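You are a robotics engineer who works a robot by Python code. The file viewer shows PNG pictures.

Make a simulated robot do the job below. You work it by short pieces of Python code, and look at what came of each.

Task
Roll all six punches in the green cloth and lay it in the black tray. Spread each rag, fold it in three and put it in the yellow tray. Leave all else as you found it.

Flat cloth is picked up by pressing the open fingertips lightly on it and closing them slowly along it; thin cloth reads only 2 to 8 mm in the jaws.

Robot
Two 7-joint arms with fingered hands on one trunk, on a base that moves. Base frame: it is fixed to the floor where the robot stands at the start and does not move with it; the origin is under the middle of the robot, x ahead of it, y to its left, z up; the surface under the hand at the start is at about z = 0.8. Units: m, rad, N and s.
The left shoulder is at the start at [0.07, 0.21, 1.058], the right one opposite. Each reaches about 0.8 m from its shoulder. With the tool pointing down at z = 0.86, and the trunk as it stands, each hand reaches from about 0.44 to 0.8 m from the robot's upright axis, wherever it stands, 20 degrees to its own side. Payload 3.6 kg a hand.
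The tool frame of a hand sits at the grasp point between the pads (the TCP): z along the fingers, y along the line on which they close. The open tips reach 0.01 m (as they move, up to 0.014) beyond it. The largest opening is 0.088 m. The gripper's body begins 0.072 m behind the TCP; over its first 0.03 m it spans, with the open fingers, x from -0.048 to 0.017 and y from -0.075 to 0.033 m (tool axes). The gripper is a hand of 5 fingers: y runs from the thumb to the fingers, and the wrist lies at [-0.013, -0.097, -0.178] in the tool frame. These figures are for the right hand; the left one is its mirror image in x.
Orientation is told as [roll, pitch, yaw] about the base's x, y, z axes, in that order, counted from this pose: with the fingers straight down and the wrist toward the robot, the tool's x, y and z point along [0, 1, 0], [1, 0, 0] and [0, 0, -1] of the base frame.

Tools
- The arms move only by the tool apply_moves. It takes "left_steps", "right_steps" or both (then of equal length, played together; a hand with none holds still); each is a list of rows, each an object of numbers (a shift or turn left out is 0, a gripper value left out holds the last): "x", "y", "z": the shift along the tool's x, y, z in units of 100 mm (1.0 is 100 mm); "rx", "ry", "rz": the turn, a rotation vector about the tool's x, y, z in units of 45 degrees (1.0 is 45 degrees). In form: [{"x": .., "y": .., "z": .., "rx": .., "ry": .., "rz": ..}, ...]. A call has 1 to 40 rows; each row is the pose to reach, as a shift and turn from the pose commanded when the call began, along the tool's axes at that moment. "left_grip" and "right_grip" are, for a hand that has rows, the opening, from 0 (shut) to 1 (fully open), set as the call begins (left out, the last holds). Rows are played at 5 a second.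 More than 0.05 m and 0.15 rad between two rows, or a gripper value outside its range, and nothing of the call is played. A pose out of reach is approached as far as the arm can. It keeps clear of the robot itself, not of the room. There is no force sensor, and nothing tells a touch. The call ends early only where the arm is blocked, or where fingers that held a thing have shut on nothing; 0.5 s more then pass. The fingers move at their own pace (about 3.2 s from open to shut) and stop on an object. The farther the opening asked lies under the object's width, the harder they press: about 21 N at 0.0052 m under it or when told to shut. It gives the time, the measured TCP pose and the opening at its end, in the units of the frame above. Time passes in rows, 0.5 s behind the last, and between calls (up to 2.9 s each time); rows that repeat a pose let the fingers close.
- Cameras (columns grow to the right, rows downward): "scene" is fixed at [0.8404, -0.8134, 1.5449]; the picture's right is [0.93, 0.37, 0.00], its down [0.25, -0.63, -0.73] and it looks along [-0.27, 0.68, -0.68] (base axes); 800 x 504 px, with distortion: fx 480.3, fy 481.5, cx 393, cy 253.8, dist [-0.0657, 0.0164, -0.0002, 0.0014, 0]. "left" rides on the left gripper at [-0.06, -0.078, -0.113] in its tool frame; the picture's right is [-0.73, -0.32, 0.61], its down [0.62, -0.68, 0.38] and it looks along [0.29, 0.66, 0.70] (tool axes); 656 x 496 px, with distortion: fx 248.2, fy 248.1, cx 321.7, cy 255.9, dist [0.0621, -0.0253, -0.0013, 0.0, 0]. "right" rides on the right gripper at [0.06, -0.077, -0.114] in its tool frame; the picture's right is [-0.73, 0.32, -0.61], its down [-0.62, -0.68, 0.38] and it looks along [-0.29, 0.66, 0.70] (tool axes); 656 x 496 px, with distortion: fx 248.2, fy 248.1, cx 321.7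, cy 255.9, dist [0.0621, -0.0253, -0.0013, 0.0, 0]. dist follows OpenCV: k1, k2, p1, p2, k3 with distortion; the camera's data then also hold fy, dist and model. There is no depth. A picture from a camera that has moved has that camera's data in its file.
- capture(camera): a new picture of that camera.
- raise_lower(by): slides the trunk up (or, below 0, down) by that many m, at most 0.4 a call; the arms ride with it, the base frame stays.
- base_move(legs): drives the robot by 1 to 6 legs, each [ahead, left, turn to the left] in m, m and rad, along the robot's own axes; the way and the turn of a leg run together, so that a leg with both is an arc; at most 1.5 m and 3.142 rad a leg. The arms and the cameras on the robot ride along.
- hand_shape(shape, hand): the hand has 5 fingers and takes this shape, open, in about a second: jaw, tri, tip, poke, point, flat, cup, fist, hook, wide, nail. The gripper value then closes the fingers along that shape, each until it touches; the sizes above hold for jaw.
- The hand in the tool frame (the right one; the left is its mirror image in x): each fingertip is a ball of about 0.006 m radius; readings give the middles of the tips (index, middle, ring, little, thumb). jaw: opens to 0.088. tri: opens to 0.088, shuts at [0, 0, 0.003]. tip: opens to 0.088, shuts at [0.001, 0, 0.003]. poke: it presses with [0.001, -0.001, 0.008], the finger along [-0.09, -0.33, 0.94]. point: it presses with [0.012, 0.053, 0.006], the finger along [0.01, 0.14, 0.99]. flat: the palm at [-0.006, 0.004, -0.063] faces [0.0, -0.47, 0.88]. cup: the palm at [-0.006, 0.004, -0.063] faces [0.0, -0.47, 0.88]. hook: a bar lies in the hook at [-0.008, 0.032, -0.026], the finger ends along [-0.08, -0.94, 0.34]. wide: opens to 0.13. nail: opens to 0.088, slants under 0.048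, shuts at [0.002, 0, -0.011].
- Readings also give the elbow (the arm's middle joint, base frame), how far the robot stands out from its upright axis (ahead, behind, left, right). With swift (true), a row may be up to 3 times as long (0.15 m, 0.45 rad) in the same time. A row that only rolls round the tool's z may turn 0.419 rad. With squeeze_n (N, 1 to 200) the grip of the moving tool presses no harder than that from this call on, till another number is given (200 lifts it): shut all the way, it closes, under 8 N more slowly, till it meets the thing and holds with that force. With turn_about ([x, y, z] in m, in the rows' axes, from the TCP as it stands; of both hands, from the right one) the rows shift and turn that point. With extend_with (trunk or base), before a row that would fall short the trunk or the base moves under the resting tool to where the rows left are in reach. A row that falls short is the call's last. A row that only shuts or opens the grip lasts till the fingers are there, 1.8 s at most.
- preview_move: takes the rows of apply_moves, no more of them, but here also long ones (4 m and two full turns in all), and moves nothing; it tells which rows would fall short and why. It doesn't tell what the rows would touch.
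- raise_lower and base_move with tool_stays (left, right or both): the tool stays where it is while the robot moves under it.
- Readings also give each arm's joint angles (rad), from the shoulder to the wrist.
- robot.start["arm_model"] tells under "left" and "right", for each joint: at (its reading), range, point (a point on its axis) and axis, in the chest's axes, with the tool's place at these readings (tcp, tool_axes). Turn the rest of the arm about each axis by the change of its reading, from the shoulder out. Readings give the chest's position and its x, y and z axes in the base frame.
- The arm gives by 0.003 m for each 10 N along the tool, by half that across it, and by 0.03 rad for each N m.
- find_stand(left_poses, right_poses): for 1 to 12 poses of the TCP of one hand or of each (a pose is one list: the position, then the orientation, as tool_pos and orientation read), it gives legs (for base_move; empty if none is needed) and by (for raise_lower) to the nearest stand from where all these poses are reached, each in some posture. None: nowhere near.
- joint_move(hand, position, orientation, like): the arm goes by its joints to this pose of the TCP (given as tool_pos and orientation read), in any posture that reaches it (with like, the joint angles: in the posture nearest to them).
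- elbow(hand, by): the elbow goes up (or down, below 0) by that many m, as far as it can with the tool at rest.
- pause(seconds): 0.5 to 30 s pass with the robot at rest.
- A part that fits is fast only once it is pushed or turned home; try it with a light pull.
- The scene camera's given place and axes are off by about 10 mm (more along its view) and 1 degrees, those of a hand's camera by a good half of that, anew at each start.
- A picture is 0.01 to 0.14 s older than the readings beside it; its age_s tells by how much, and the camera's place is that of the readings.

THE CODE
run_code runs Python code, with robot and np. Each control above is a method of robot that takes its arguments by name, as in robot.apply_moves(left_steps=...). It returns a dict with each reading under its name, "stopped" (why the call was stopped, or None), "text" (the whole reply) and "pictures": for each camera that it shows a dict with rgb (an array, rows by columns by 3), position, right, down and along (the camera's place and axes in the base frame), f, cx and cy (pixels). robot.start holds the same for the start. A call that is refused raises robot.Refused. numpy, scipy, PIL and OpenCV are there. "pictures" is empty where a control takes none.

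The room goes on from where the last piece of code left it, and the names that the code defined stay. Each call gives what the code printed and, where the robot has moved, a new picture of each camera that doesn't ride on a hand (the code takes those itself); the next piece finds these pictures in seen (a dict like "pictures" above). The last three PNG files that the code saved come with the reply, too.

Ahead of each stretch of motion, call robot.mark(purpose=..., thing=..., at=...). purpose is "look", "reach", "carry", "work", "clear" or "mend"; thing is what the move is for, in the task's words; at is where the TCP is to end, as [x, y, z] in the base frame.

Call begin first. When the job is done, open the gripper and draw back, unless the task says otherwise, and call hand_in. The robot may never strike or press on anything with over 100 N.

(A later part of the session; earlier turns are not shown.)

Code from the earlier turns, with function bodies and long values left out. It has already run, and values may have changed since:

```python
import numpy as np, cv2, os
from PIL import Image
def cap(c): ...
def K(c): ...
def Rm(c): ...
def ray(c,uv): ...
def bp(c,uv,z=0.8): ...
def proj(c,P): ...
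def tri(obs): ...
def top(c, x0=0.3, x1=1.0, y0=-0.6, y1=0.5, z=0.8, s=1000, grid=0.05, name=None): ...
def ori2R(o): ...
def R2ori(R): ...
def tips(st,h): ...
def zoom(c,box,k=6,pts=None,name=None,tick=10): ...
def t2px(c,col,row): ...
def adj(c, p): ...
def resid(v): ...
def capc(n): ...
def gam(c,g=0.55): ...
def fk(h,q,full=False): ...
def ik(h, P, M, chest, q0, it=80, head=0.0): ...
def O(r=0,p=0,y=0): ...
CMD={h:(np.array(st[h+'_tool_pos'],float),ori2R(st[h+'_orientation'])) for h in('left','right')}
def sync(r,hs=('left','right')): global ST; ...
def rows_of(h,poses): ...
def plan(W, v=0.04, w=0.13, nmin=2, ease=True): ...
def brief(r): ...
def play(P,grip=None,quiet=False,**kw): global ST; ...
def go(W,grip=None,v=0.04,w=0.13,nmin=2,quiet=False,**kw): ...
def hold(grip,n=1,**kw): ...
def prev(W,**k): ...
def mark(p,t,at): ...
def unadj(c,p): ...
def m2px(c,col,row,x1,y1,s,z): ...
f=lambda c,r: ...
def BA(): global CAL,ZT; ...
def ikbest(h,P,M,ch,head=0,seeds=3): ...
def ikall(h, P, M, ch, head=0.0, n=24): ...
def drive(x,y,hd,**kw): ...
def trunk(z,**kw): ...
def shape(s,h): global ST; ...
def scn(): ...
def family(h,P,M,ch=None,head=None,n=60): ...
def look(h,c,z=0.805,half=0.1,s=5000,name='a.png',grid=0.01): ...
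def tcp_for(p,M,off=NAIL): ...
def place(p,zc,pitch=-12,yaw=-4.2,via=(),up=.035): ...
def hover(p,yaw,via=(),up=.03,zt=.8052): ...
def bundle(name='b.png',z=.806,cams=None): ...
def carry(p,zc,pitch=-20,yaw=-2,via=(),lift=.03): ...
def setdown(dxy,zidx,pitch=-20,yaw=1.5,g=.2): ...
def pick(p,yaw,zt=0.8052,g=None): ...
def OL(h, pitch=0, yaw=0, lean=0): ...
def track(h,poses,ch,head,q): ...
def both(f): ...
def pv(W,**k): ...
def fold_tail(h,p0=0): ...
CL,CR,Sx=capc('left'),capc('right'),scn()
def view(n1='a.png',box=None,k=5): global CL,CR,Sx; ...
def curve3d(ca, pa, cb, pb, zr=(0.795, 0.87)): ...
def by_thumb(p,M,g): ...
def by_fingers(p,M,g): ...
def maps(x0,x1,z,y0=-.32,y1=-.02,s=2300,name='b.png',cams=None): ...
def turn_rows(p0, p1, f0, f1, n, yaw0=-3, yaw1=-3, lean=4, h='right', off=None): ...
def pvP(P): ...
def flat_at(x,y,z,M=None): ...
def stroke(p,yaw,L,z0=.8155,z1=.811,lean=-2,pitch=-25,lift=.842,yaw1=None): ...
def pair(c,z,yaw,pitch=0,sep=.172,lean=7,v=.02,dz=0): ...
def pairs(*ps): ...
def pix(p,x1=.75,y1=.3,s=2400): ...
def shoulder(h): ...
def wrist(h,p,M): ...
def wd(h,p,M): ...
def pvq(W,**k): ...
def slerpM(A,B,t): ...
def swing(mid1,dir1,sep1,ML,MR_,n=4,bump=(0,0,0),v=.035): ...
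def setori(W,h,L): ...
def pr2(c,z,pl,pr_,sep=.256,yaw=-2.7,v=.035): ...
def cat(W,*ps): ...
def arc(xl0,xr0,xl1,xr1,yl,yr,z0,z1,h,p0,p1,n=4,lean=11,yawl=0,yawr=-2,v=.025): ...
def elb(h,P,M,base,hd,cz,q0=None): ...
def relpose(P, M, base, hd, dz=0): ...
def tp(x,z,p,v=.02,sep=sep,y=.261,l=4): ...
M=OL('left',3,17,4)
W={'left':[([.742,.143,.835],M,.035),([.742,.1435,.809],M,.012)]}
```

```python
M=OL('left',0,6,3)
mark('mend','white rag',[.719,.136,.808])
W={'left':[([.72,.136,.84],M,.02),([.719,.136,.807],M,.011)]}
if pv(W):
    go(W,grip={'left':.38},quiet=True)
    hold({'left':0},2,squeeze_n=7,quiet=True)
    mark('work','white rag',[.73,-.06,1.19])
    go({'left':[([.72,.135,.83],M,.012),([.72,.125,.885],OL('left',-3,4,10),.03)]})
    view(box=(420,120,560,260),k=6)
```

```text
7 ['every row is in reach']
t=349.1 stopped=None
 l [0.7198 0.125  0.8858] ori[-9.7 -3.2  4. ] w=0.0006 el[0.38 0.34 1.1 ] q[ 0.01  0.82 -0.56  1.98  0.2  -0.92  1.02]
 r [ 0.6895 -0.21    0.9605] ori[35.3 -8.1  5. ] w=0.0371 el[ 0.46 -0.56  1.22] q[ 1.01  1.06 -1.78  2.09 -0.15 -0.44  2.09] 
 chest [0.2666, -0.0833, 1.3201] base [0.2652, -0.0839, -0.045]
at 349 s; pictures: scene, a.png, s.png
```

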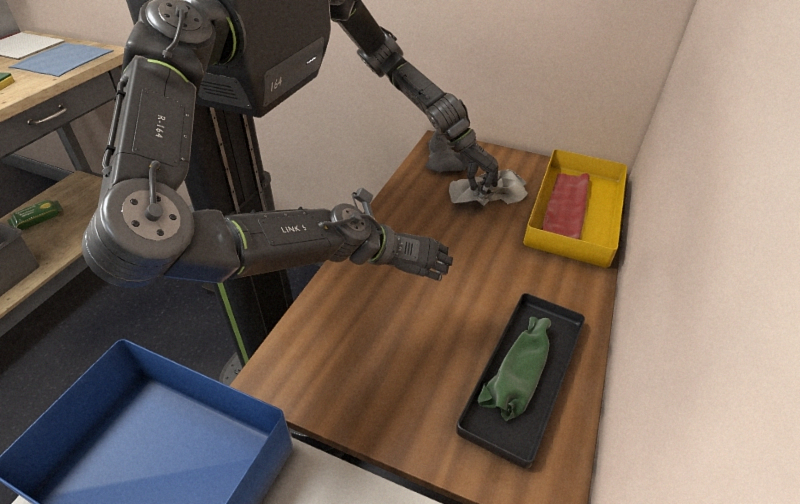

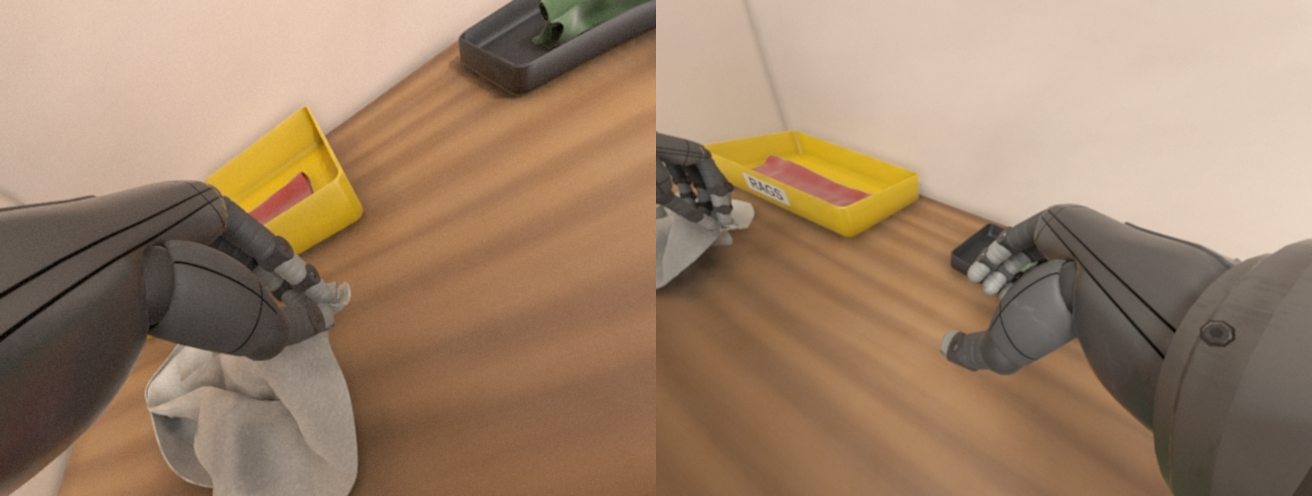

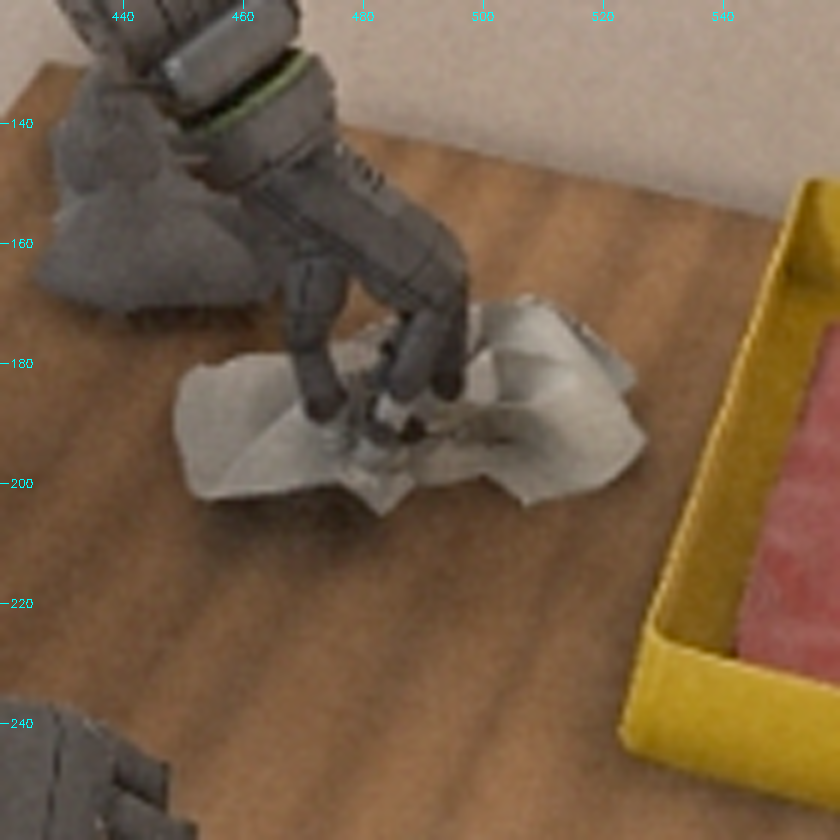

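```python
W={'left':[([.73,.08,.98],OL('left',-8,0,18),.04),([.745,.02,1.1],OL('left',-14,-3,32),.04),([.755,-.03,1.205],OL('left',-18,-5,42),.035)],
   'right':[([.675,-.215,.96],OL('right',-8,4,42),.04),([.665,-.215,.96],OL('right',-8,2,52),.04),([.655,-.21,.96],OL('right',-6,0,62),.04)]}
if pv(W):
    go(W)
```

```text
11 ['every row is in reach']
t=352.1 stopped=None
 l [ 0.7543 -0.0309  1.206 ] ori[-41.8 -17.9  -5.1] w=0.0006 el[0.5  0.31 1.13] q[ 0.54  0.7  -0.44  2.33  0.76 -1.11  1.09]
 r [ 0.6536 -0.2105  0.9604] ori[62.2 -5.8  0.1] w=0.0371 el[ 0.34 -0.55  1.14] q[ 0.04  1.   -0.8   1.96 -0.65  0.08  2.52] 
 chest [0.2665, -0.0838, 1.32] base [0.2652, -0.0839, -0.045]
at 352 s; pictures: scene
```

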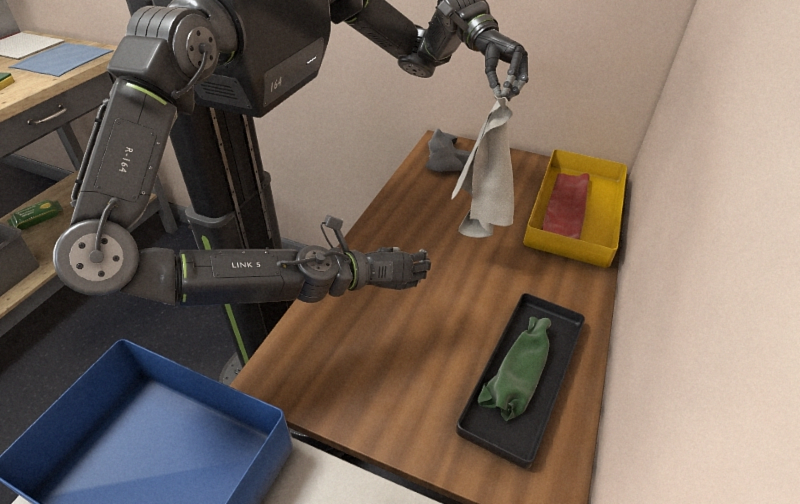

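```python
view(box=(400,60,600,330),k=3)
zoom(gam(CR,.9),(60,100,340,360),3,name='b.png',tick=20)
```

```text
at 353 s; pictures: a.png, s.png, b.png
```

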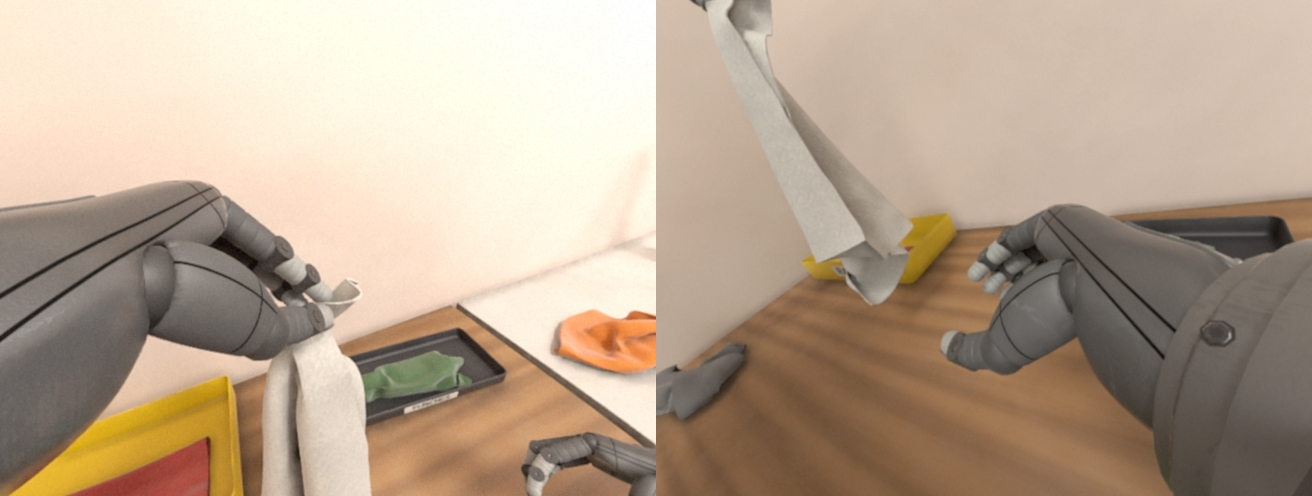

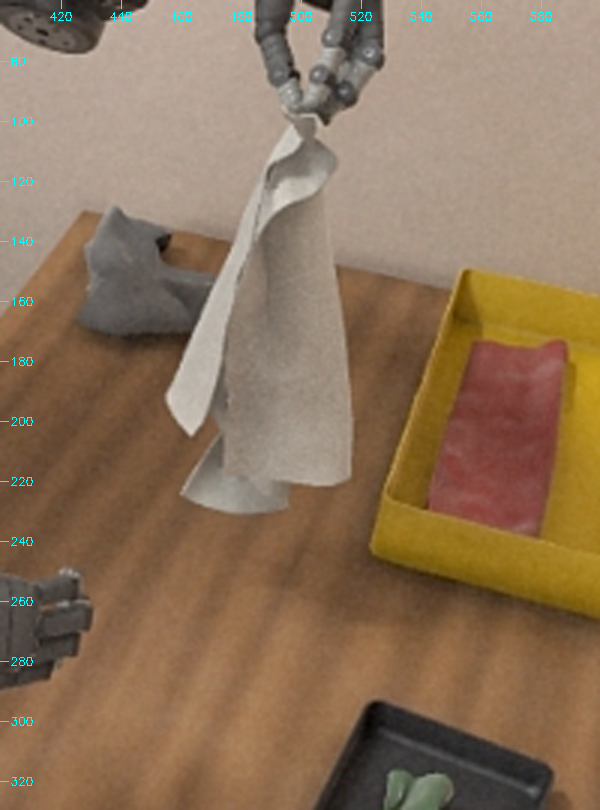

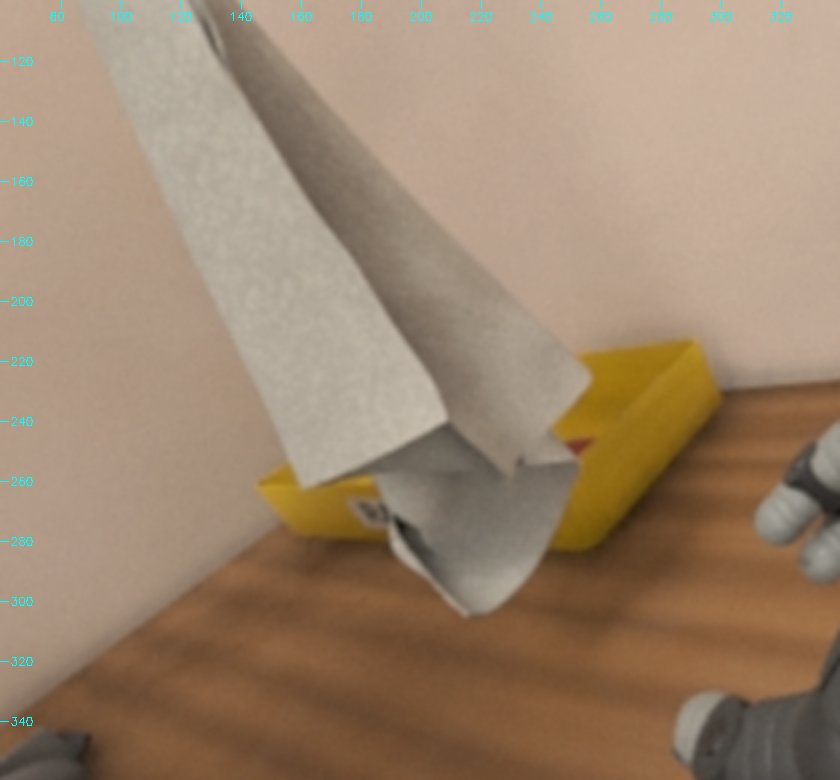

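```python
view()
zoom(gam(CR,.9),(140,180,290,330),6,name='b.png',tick=10)
zoom(gam(Sx,.9),(440,150,540,260),8,name='s.png',tick=10)
```

```text
at 356 s; pictures: a.png, b.png, s.png
```

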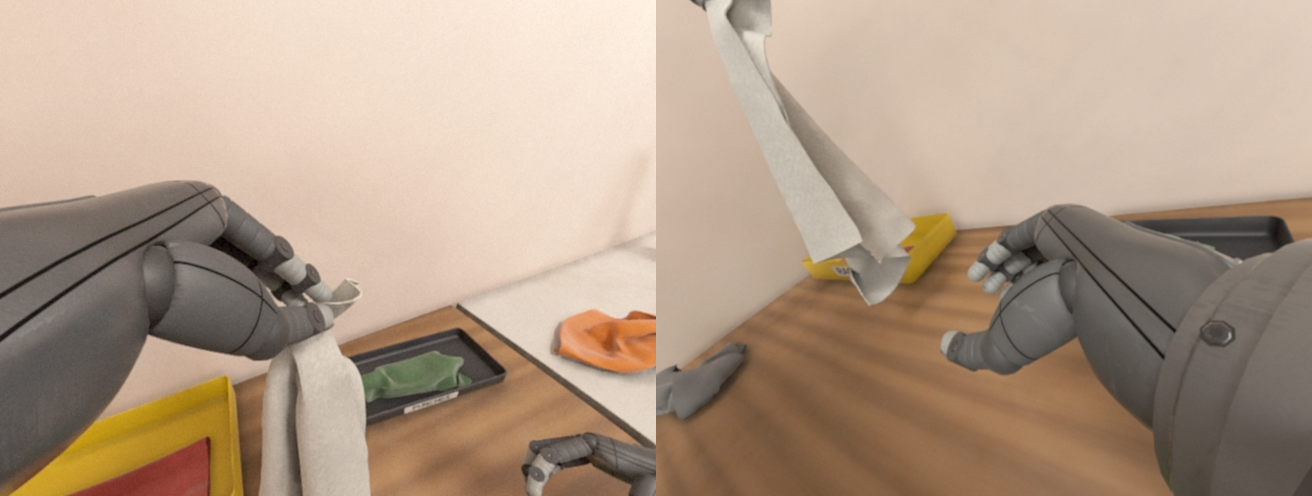

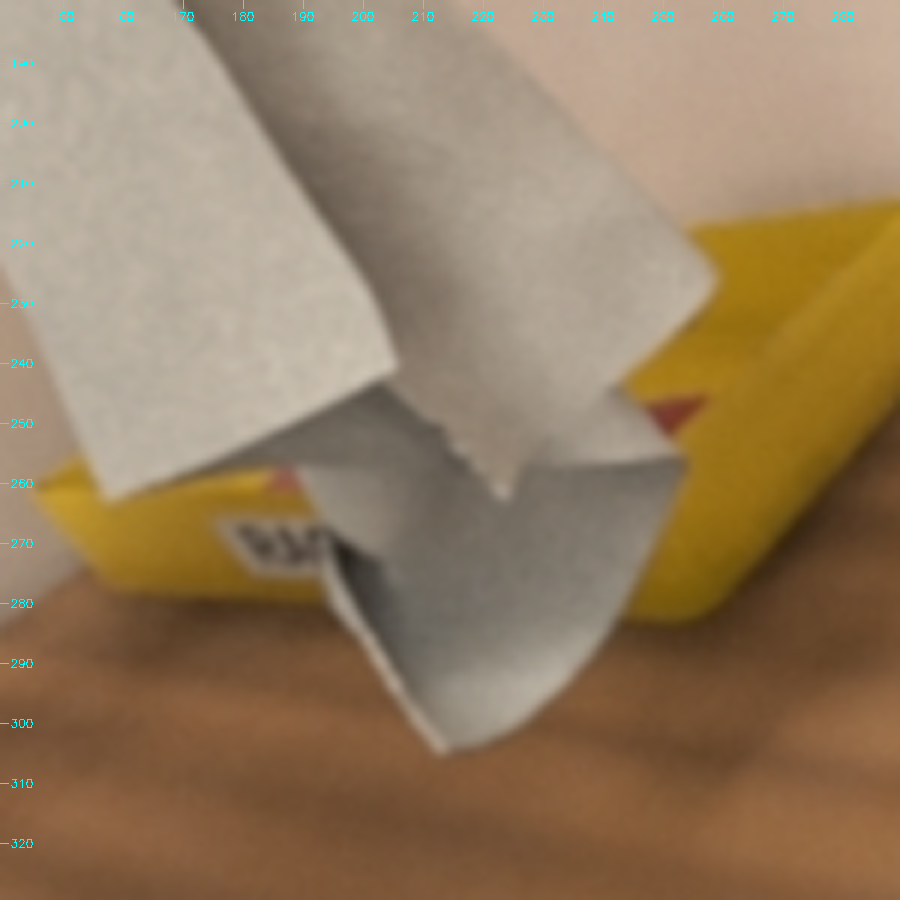

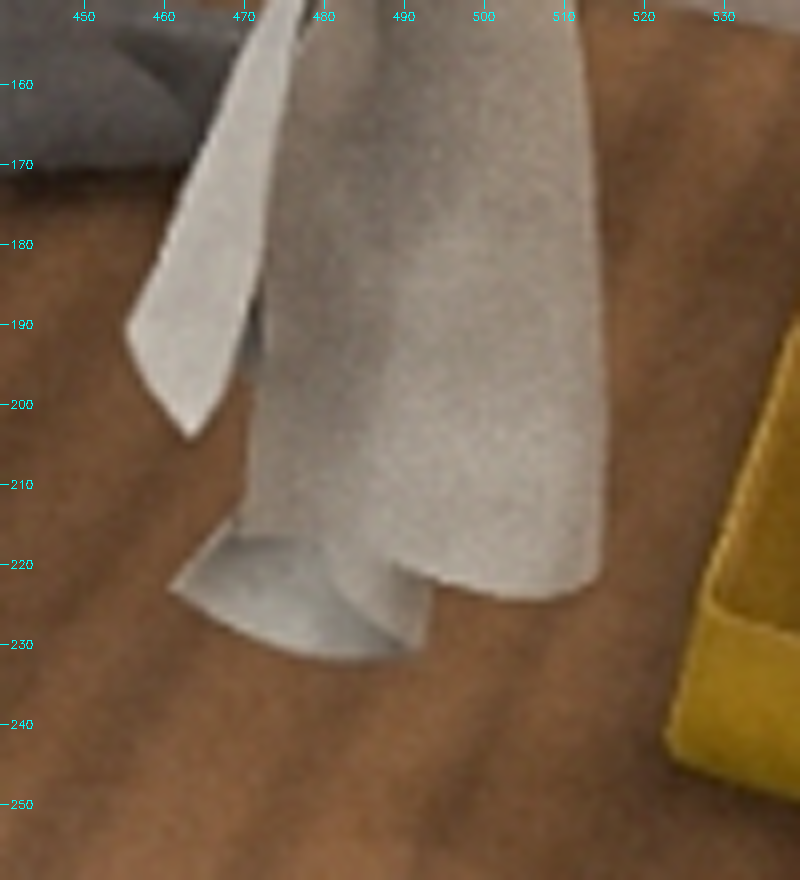

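```python
for n,a,b in [('B',(463.5,204),(206,241)),('lobe',(455,190),(158,263)),('D',(469.5,216),(223,263)),('Dlobe',(510,223),(259,227)),('A',(461,222.5),(213,305)),('A2',(492,231),(254,256))]:
    p=tri([(Sx,a),(CR,b)]);print(n,p,round(np.linalg.norm(p[0]-CMD['left'][0]),3))
print(curve3d(CR,[(204,235),(200,226),(190,211),(178,193)],Sx,[(463.5,204),(467.5,196),(472,180),(476,160),(482,140)],(.93,1.1)))
```

```text
B (array([ 0.7165, -0.0589,  0.98  ]), [array([-0., -0.]), array([0.1, 0. ])]) 0.23
lobe (array([ 0.6871, -0.0127,  0.976 ]), [array([-0.1, -0.2]), array([0.6, 0.1])]) 0.24
D (array([ 0.7293, -0.0428,  0.9417]), [array([ 0., -0.]), array([0.1, 0. ])]) 0.265
Dlobe (array([ 0.8118, -0.039 ,  0.9432]), [array([-0. ,  0.5]), array([-0.6, -0.4])]) 0.268
A (array([ 0.7076, -0.0071,  0.8913]), [array([ 0. , -0.2]), array([0.3, 0.1])]) 0.318
A2 (array([ 0.7793, -0.0385,  0.9145]), [array([ 0. , -0.5]), array([0.7, 0.3])]) 0.292
[[ 0.7183 -0.0592  0.9863  0.0429]
 [ 0.7212 -0.0578  0.9954  0.2335]
 [ 0.7228 -0.0557  1.0119  0.247 ]
 [ 0.7237 -0.0546  1.0306  0.8027]]
at 356 s; pictures: none, as the robot has not moved
```

```python
MR=OL('right',-3,18,68)
Pp=np.array([.713,-.048,.994]);tB=Pp-MR[:,1]*.006-MR[:,2]*.002
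pre=tB-MR[:,2]*.04
print(pre,tB,pvq({'right':[(pre,MR,.04),(tB,MR,.02)]}))
W={'right':[(pre,MR,.035)]}
if pv(W):
    mark('reach','white rag',list(tB))
    go(W,grip={'right':.3})
    view()
    zoom(gam(CR,.9),(220,220,380,380),5,name='b.png',tick=10,pts=proj(CR,np.array([Pp,[.7165,-.0589,.98]])))
    zoom(gam(Sx,.9),(430,150,540,260),8,name='s.png',tick=10)
```

```text
[ 0.7186 -0.0871  1.0094] [ 0.7078 -0.0516  0.9944] (True, 7, 'every row is in reach')
6 ['every row is in reach']
t=358.0 stopped=None
 l [ 0.7537 -0.0308  1.2053] ori[-41.9 -18.   -5. ] w=0.0006 el[0.5  0.31 1.12] q[ 0.53  0.7  -0.44  2.33  0.75 -1.11  1.09]
 r [ 0.7175 -0.0877  1.0103] ori[68.  -2.9 17.9] w=0.0255 el[ 0.5  -0.49  1.16] q[ 0.86  0.75 -1.48  1.72 -0.45  0.2   2.67] 
 chest [0.2672, -0.0834, 1.32] base [0.2652, -0.0839, -0.045]
at 358 s; pictures: scene, a.png, b.png, s.png
```

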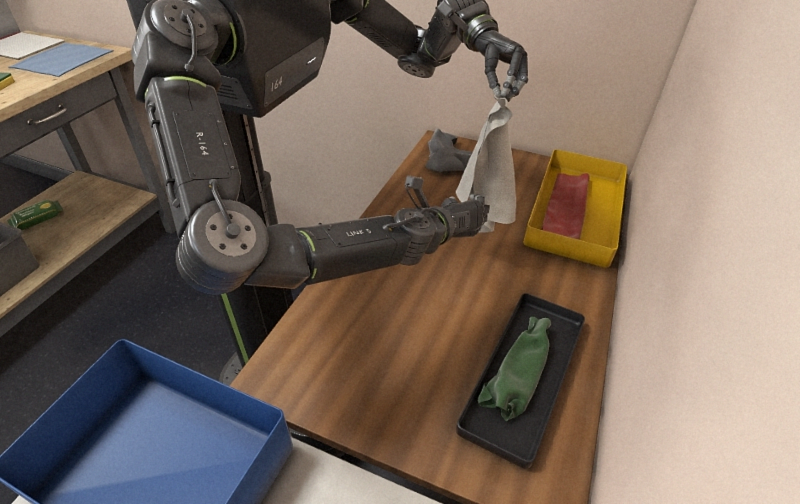

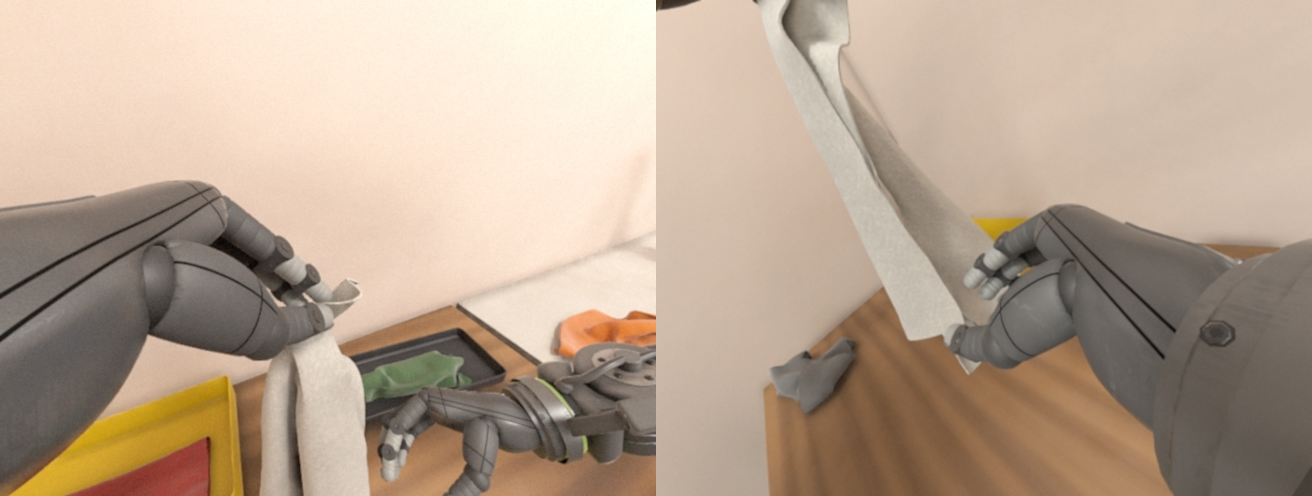

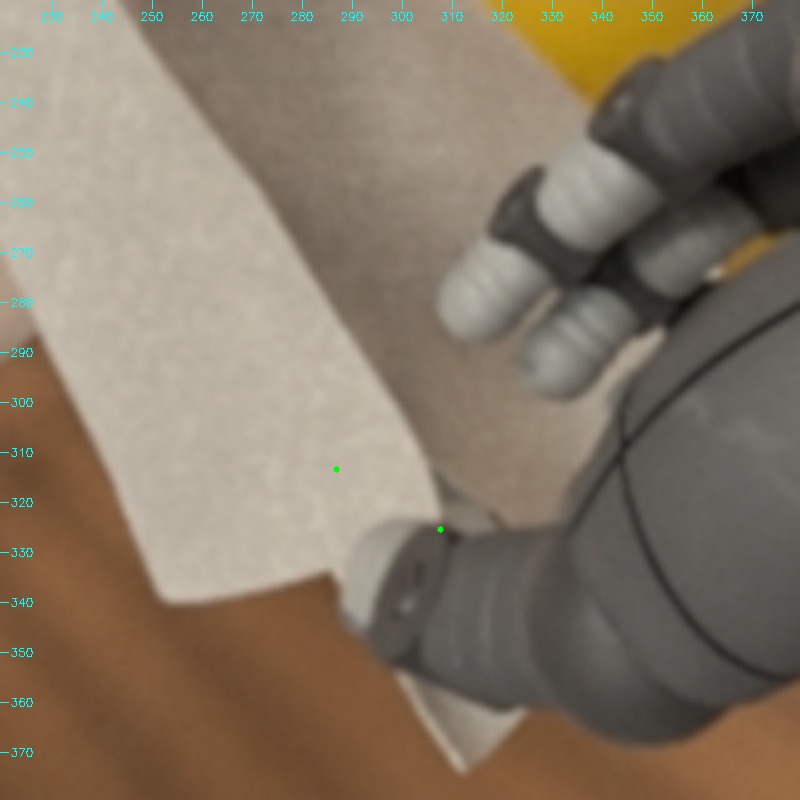

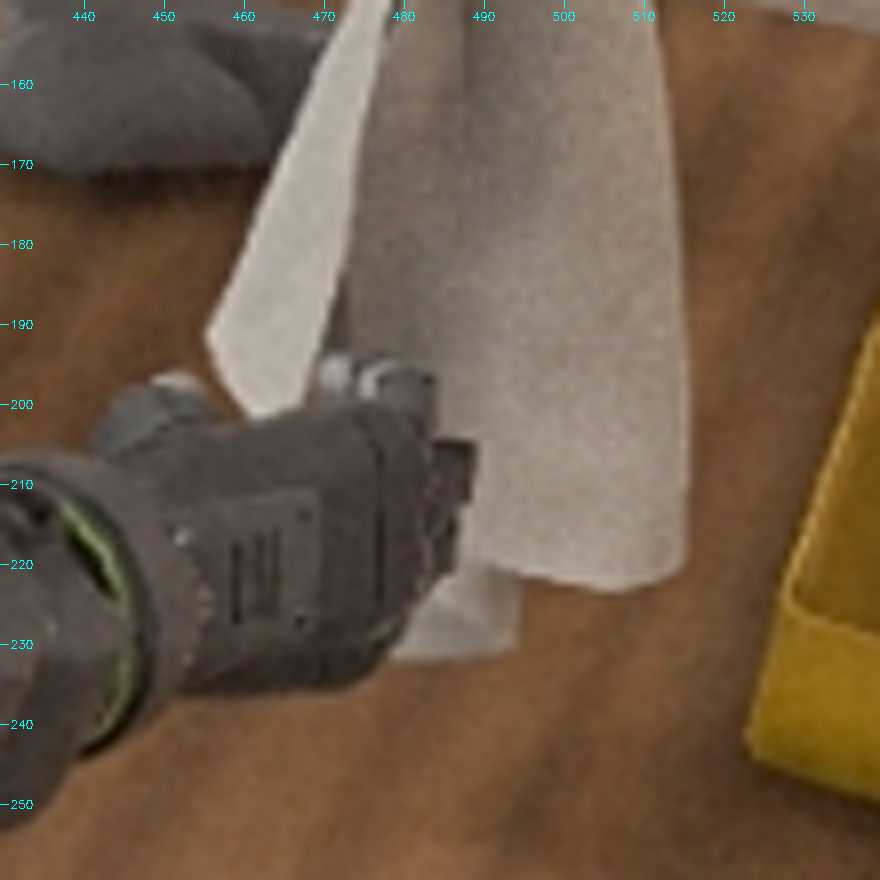

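```python
go({'right':[(tB,MR,.014)]},quiet=True)
view()
zoom(gam(CR,.9),(240,230,390,380),6,name='b.png',tick=10,pts=proj(CR,np.array([Pp,[.7165,-.0589,.98]])))
zoom(gam(Sx,.9),(430,150,540,260),8,name='s.png',tick=10)
```

```text
at 360 s; pictures: scene, a.png, b.png, s.png
```

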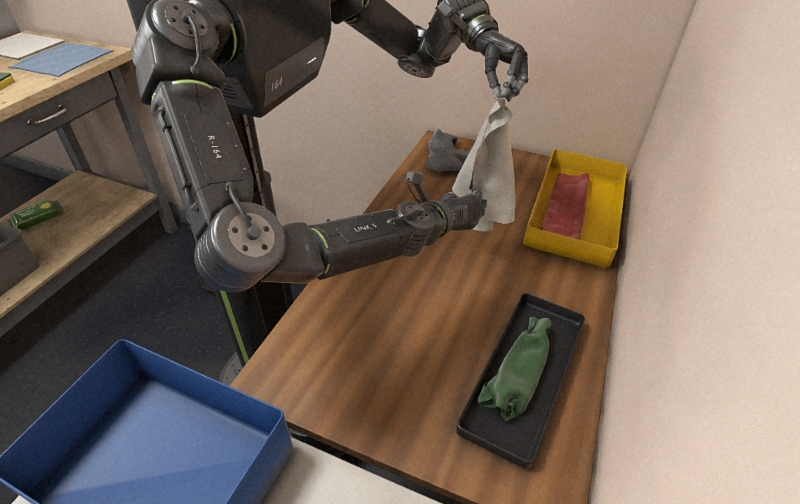

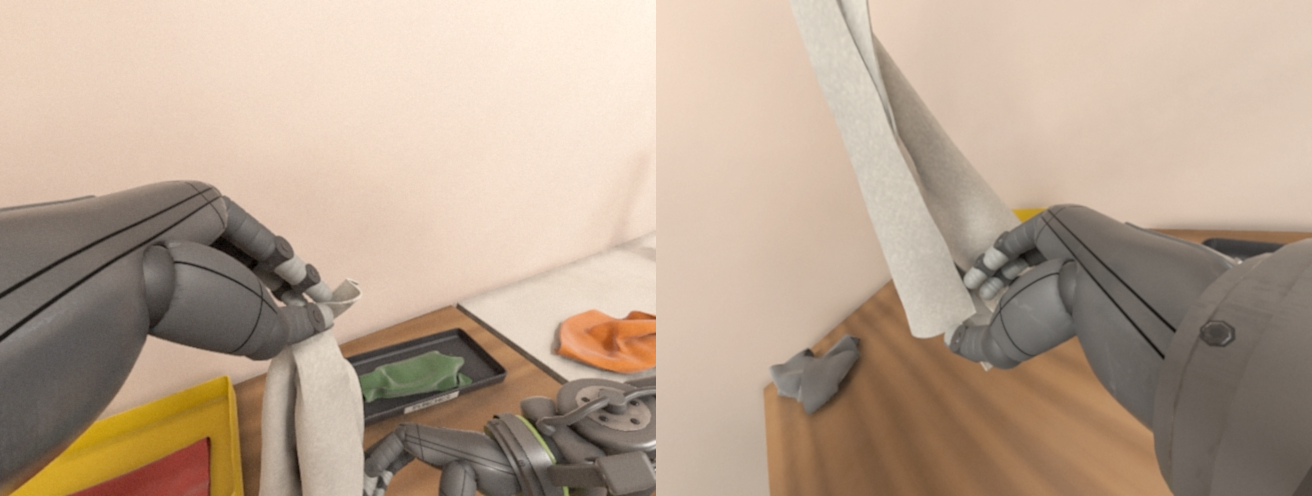

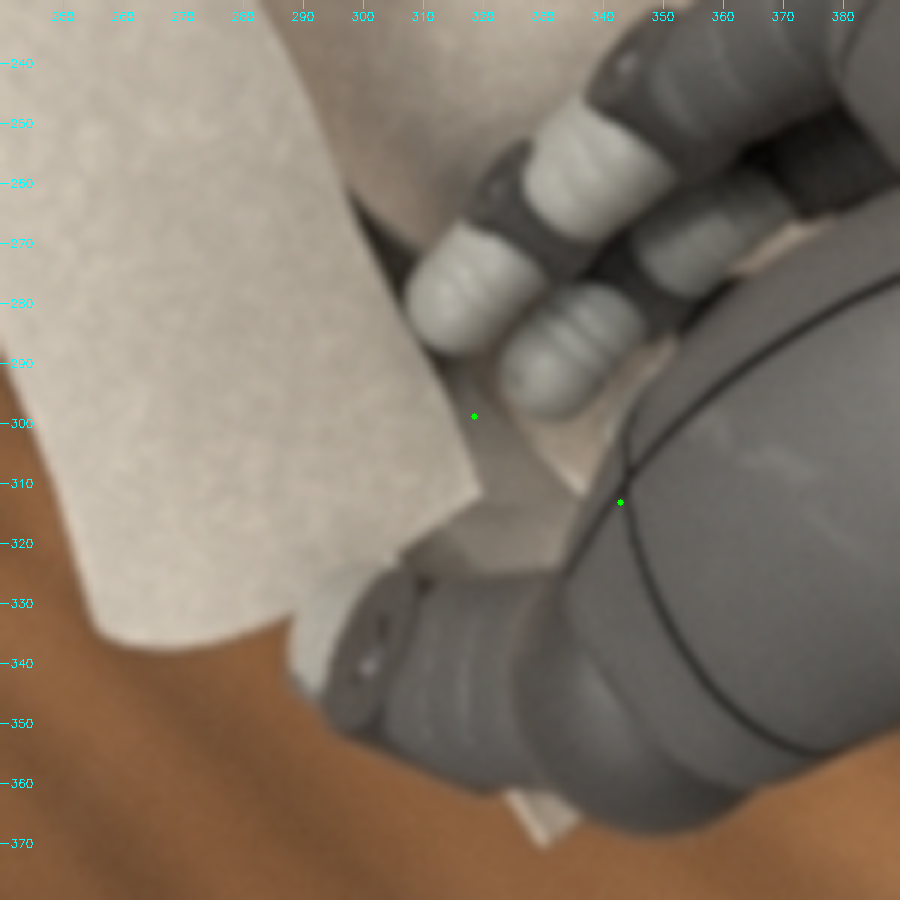

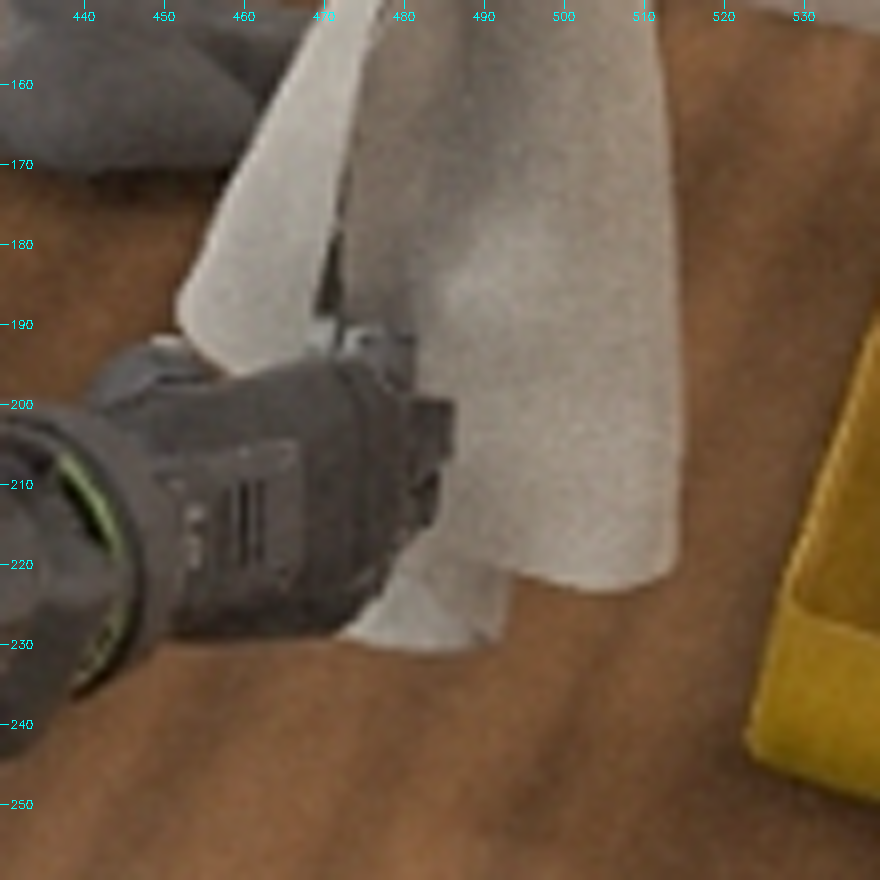

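```python
tB2=tB+MR[:,1]*.008+MR[:,2]*.002
go({'right':[(tB2,MR,.005)]},quiet=True)
view()
zoom(gam(CR,.9),(240,230,390,380),6,name='b.png',tick=10,pts=proj(CR,np.array([tB2+MR[:,2]*.003,[.7165,-.0589,.98]])))
zoom(gam(Sx,.9),(430,150,540,260),8,name='s.png',tick=10)
```

```text
at 361 s; pictures: scene, a.png, b.png, s.png
```

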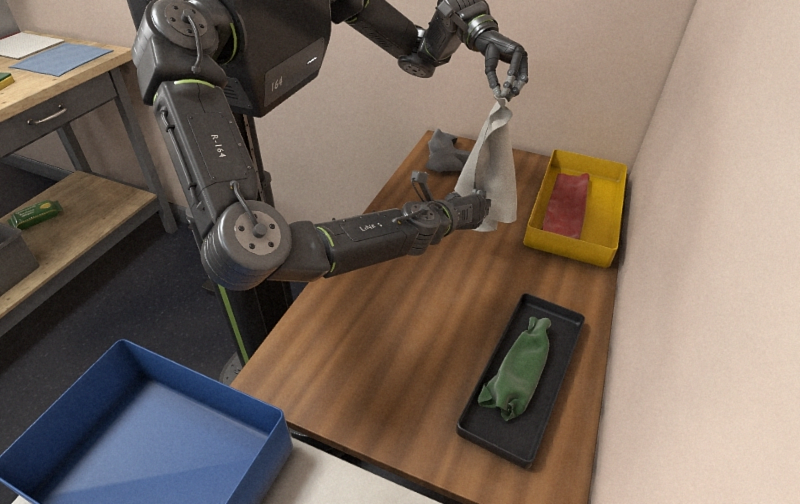

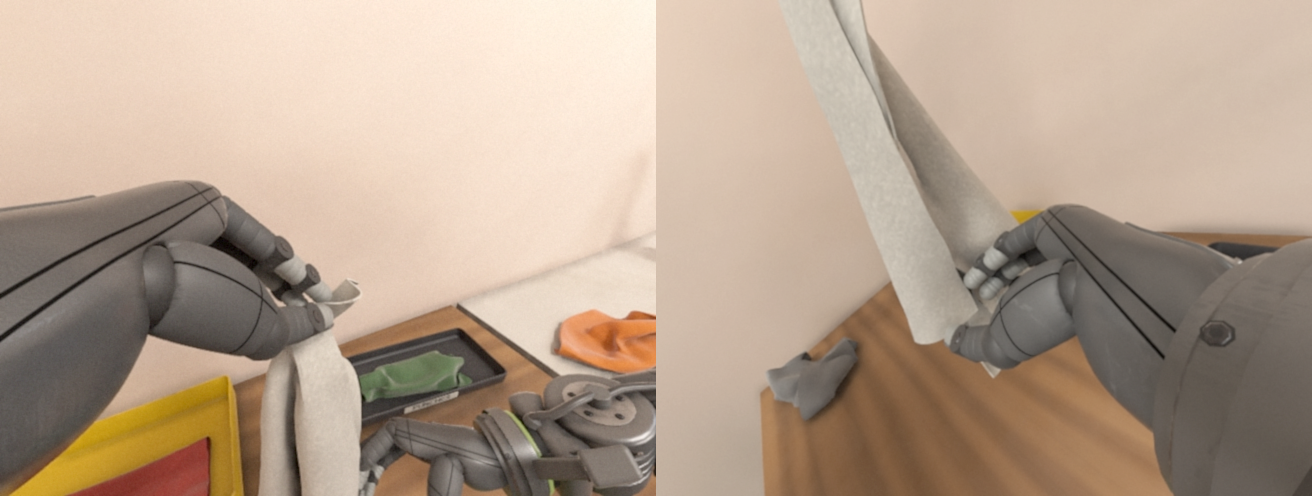

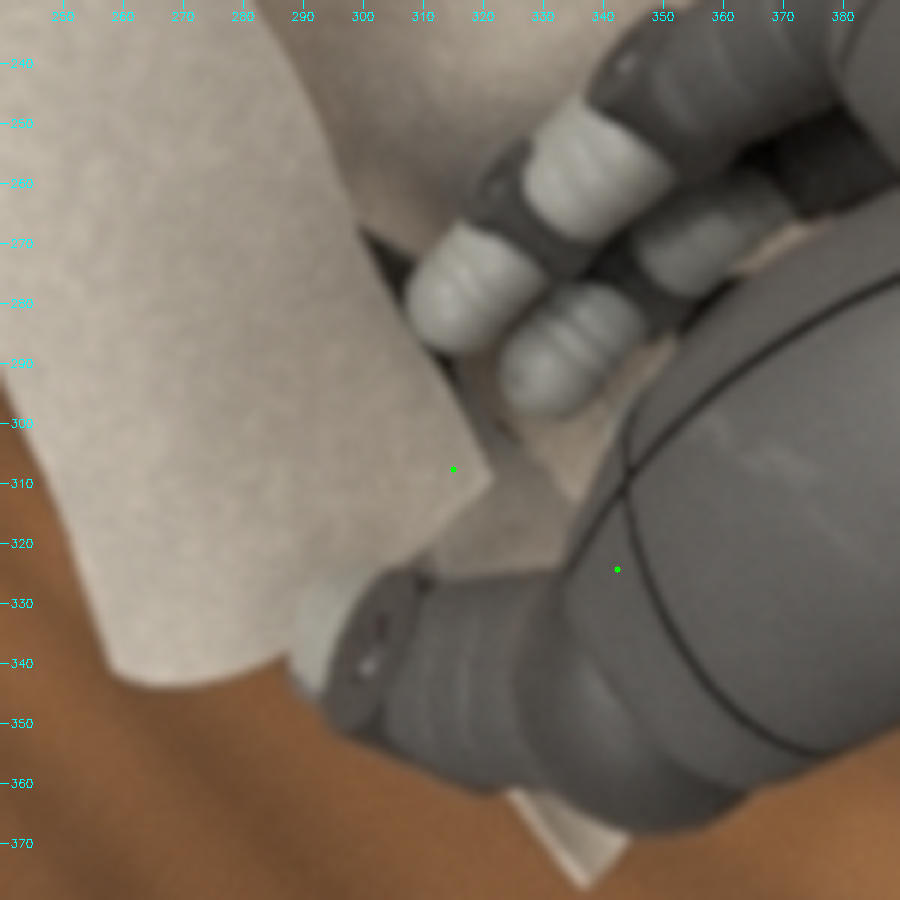

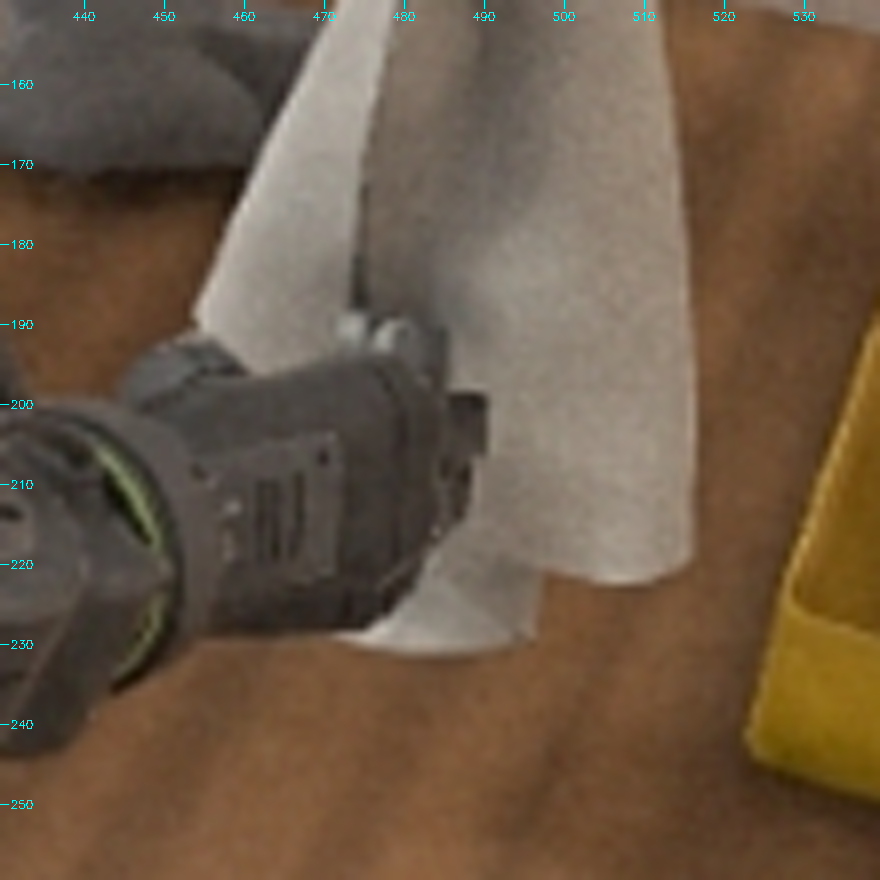

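```python
mark('mend','white rag',list(tB2))
go({'right':[(tB2-MR[:,2]*.024,MR,.012)]},quiet=True)
view()
zoom(gam(CR,.9),(240,230,390,380),6,name='b.png',tick=10,pts=proj(CR,np.array([tB2+MR[:,2]*.003,[.7165,-.0589,.98],[.7212,-.0578,.9954]])))
zoom(gam(Sx,.9),(430,150,540,260),8,name='s.png',tick=10)
```

```text
at 362 s; pictures: scene, a.png, b.png, s.png
```

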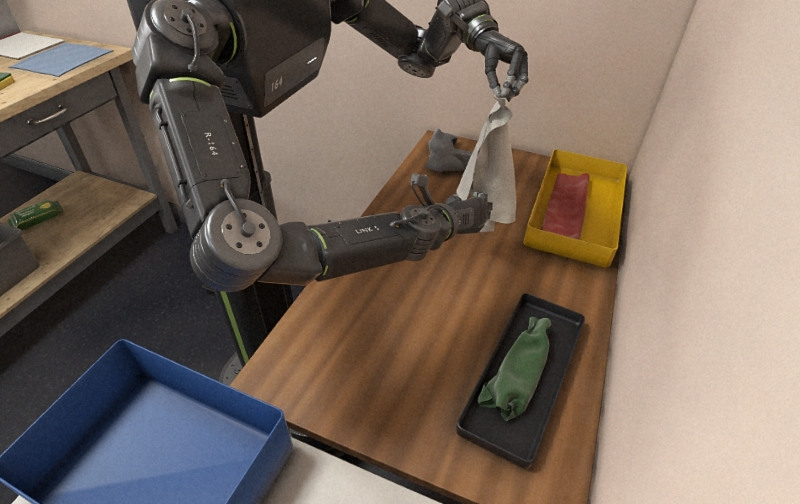

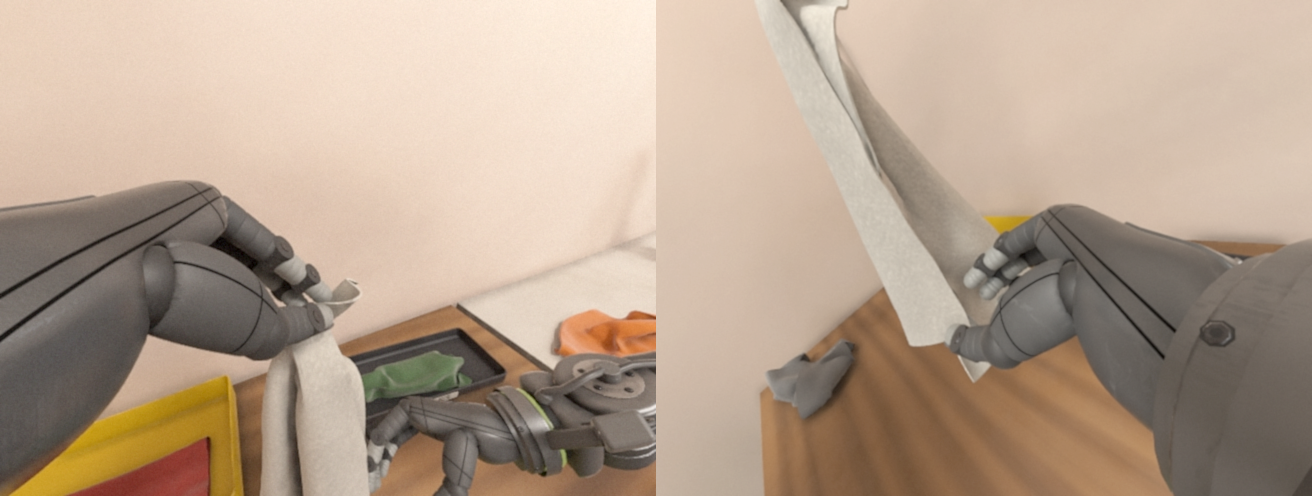

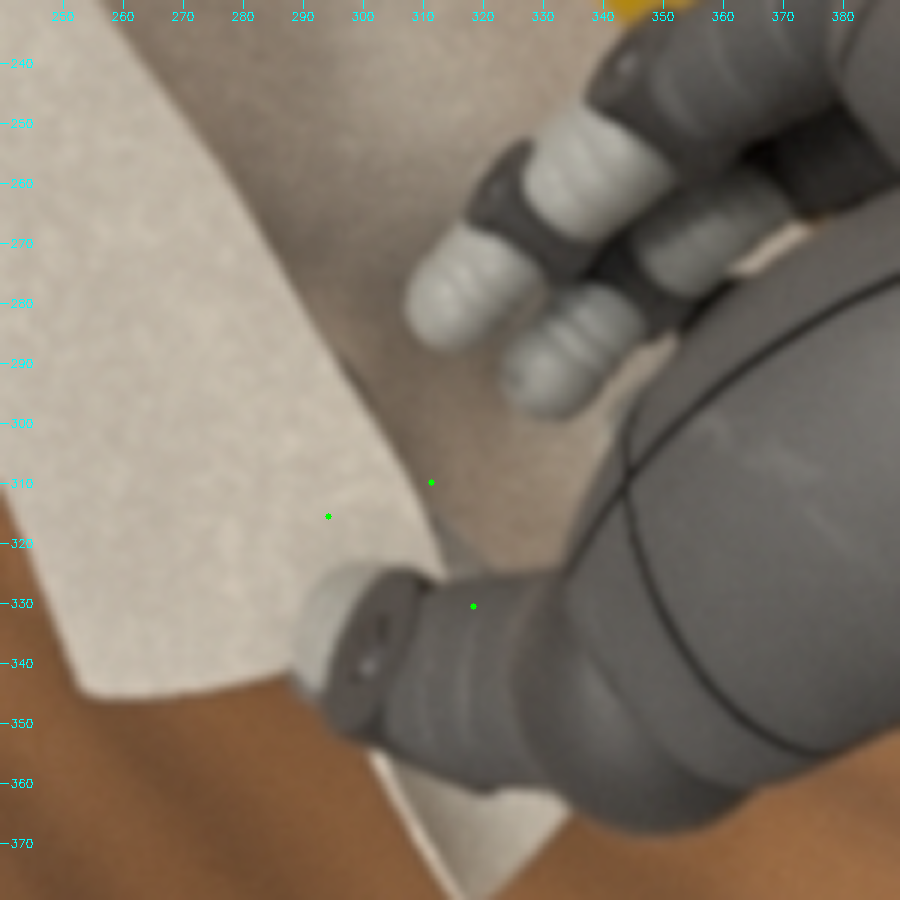

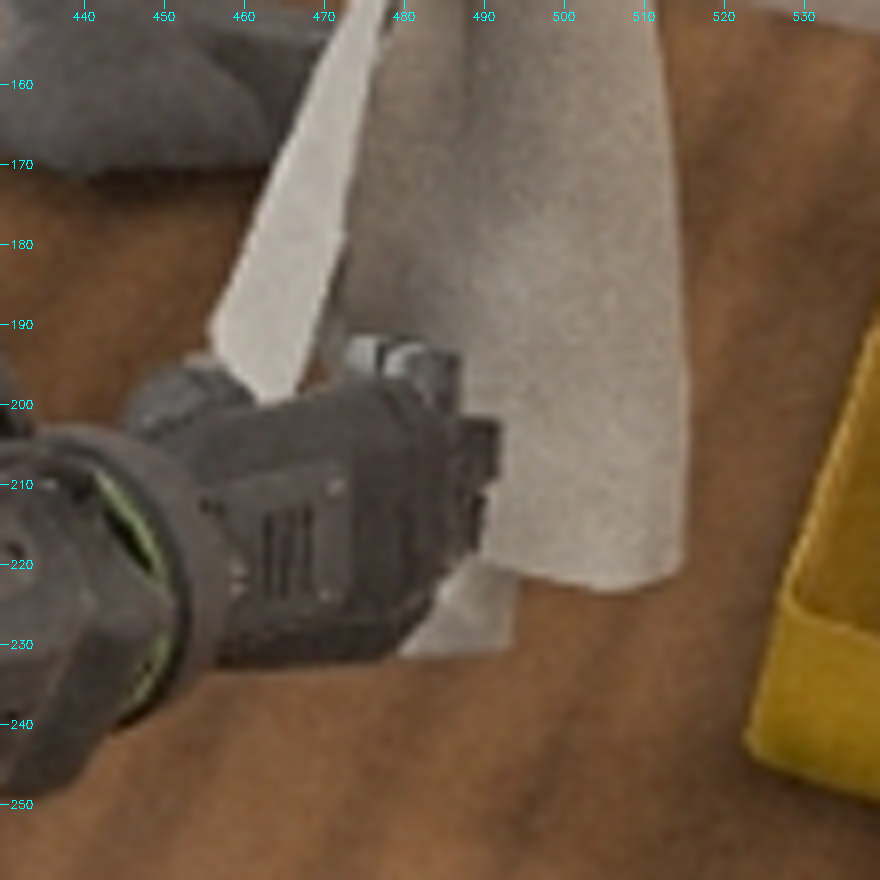

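```python
mark('reach','white rag',list(tB2))
tB3=tB2+MR[:,1]*.001+MR[:,2]*.003
go({'right':[(tB3,MR,.012)]},quiet=True)
view()
zoom(gam(CR,.9),(240,230,390,380),6,name='b.png',tick=10,pts=proj(CR,np.array([tB3+MR[:,2]*.003,[.7165,-.0589,.98],[.7212,-.0578,.9954]])))
zoom(gam(Sx,.9),(430,150,540,260),8,name='s.png',tick=10)
```

```text
at 364 s; pictures: scene, a.png, b.png, s.png
```

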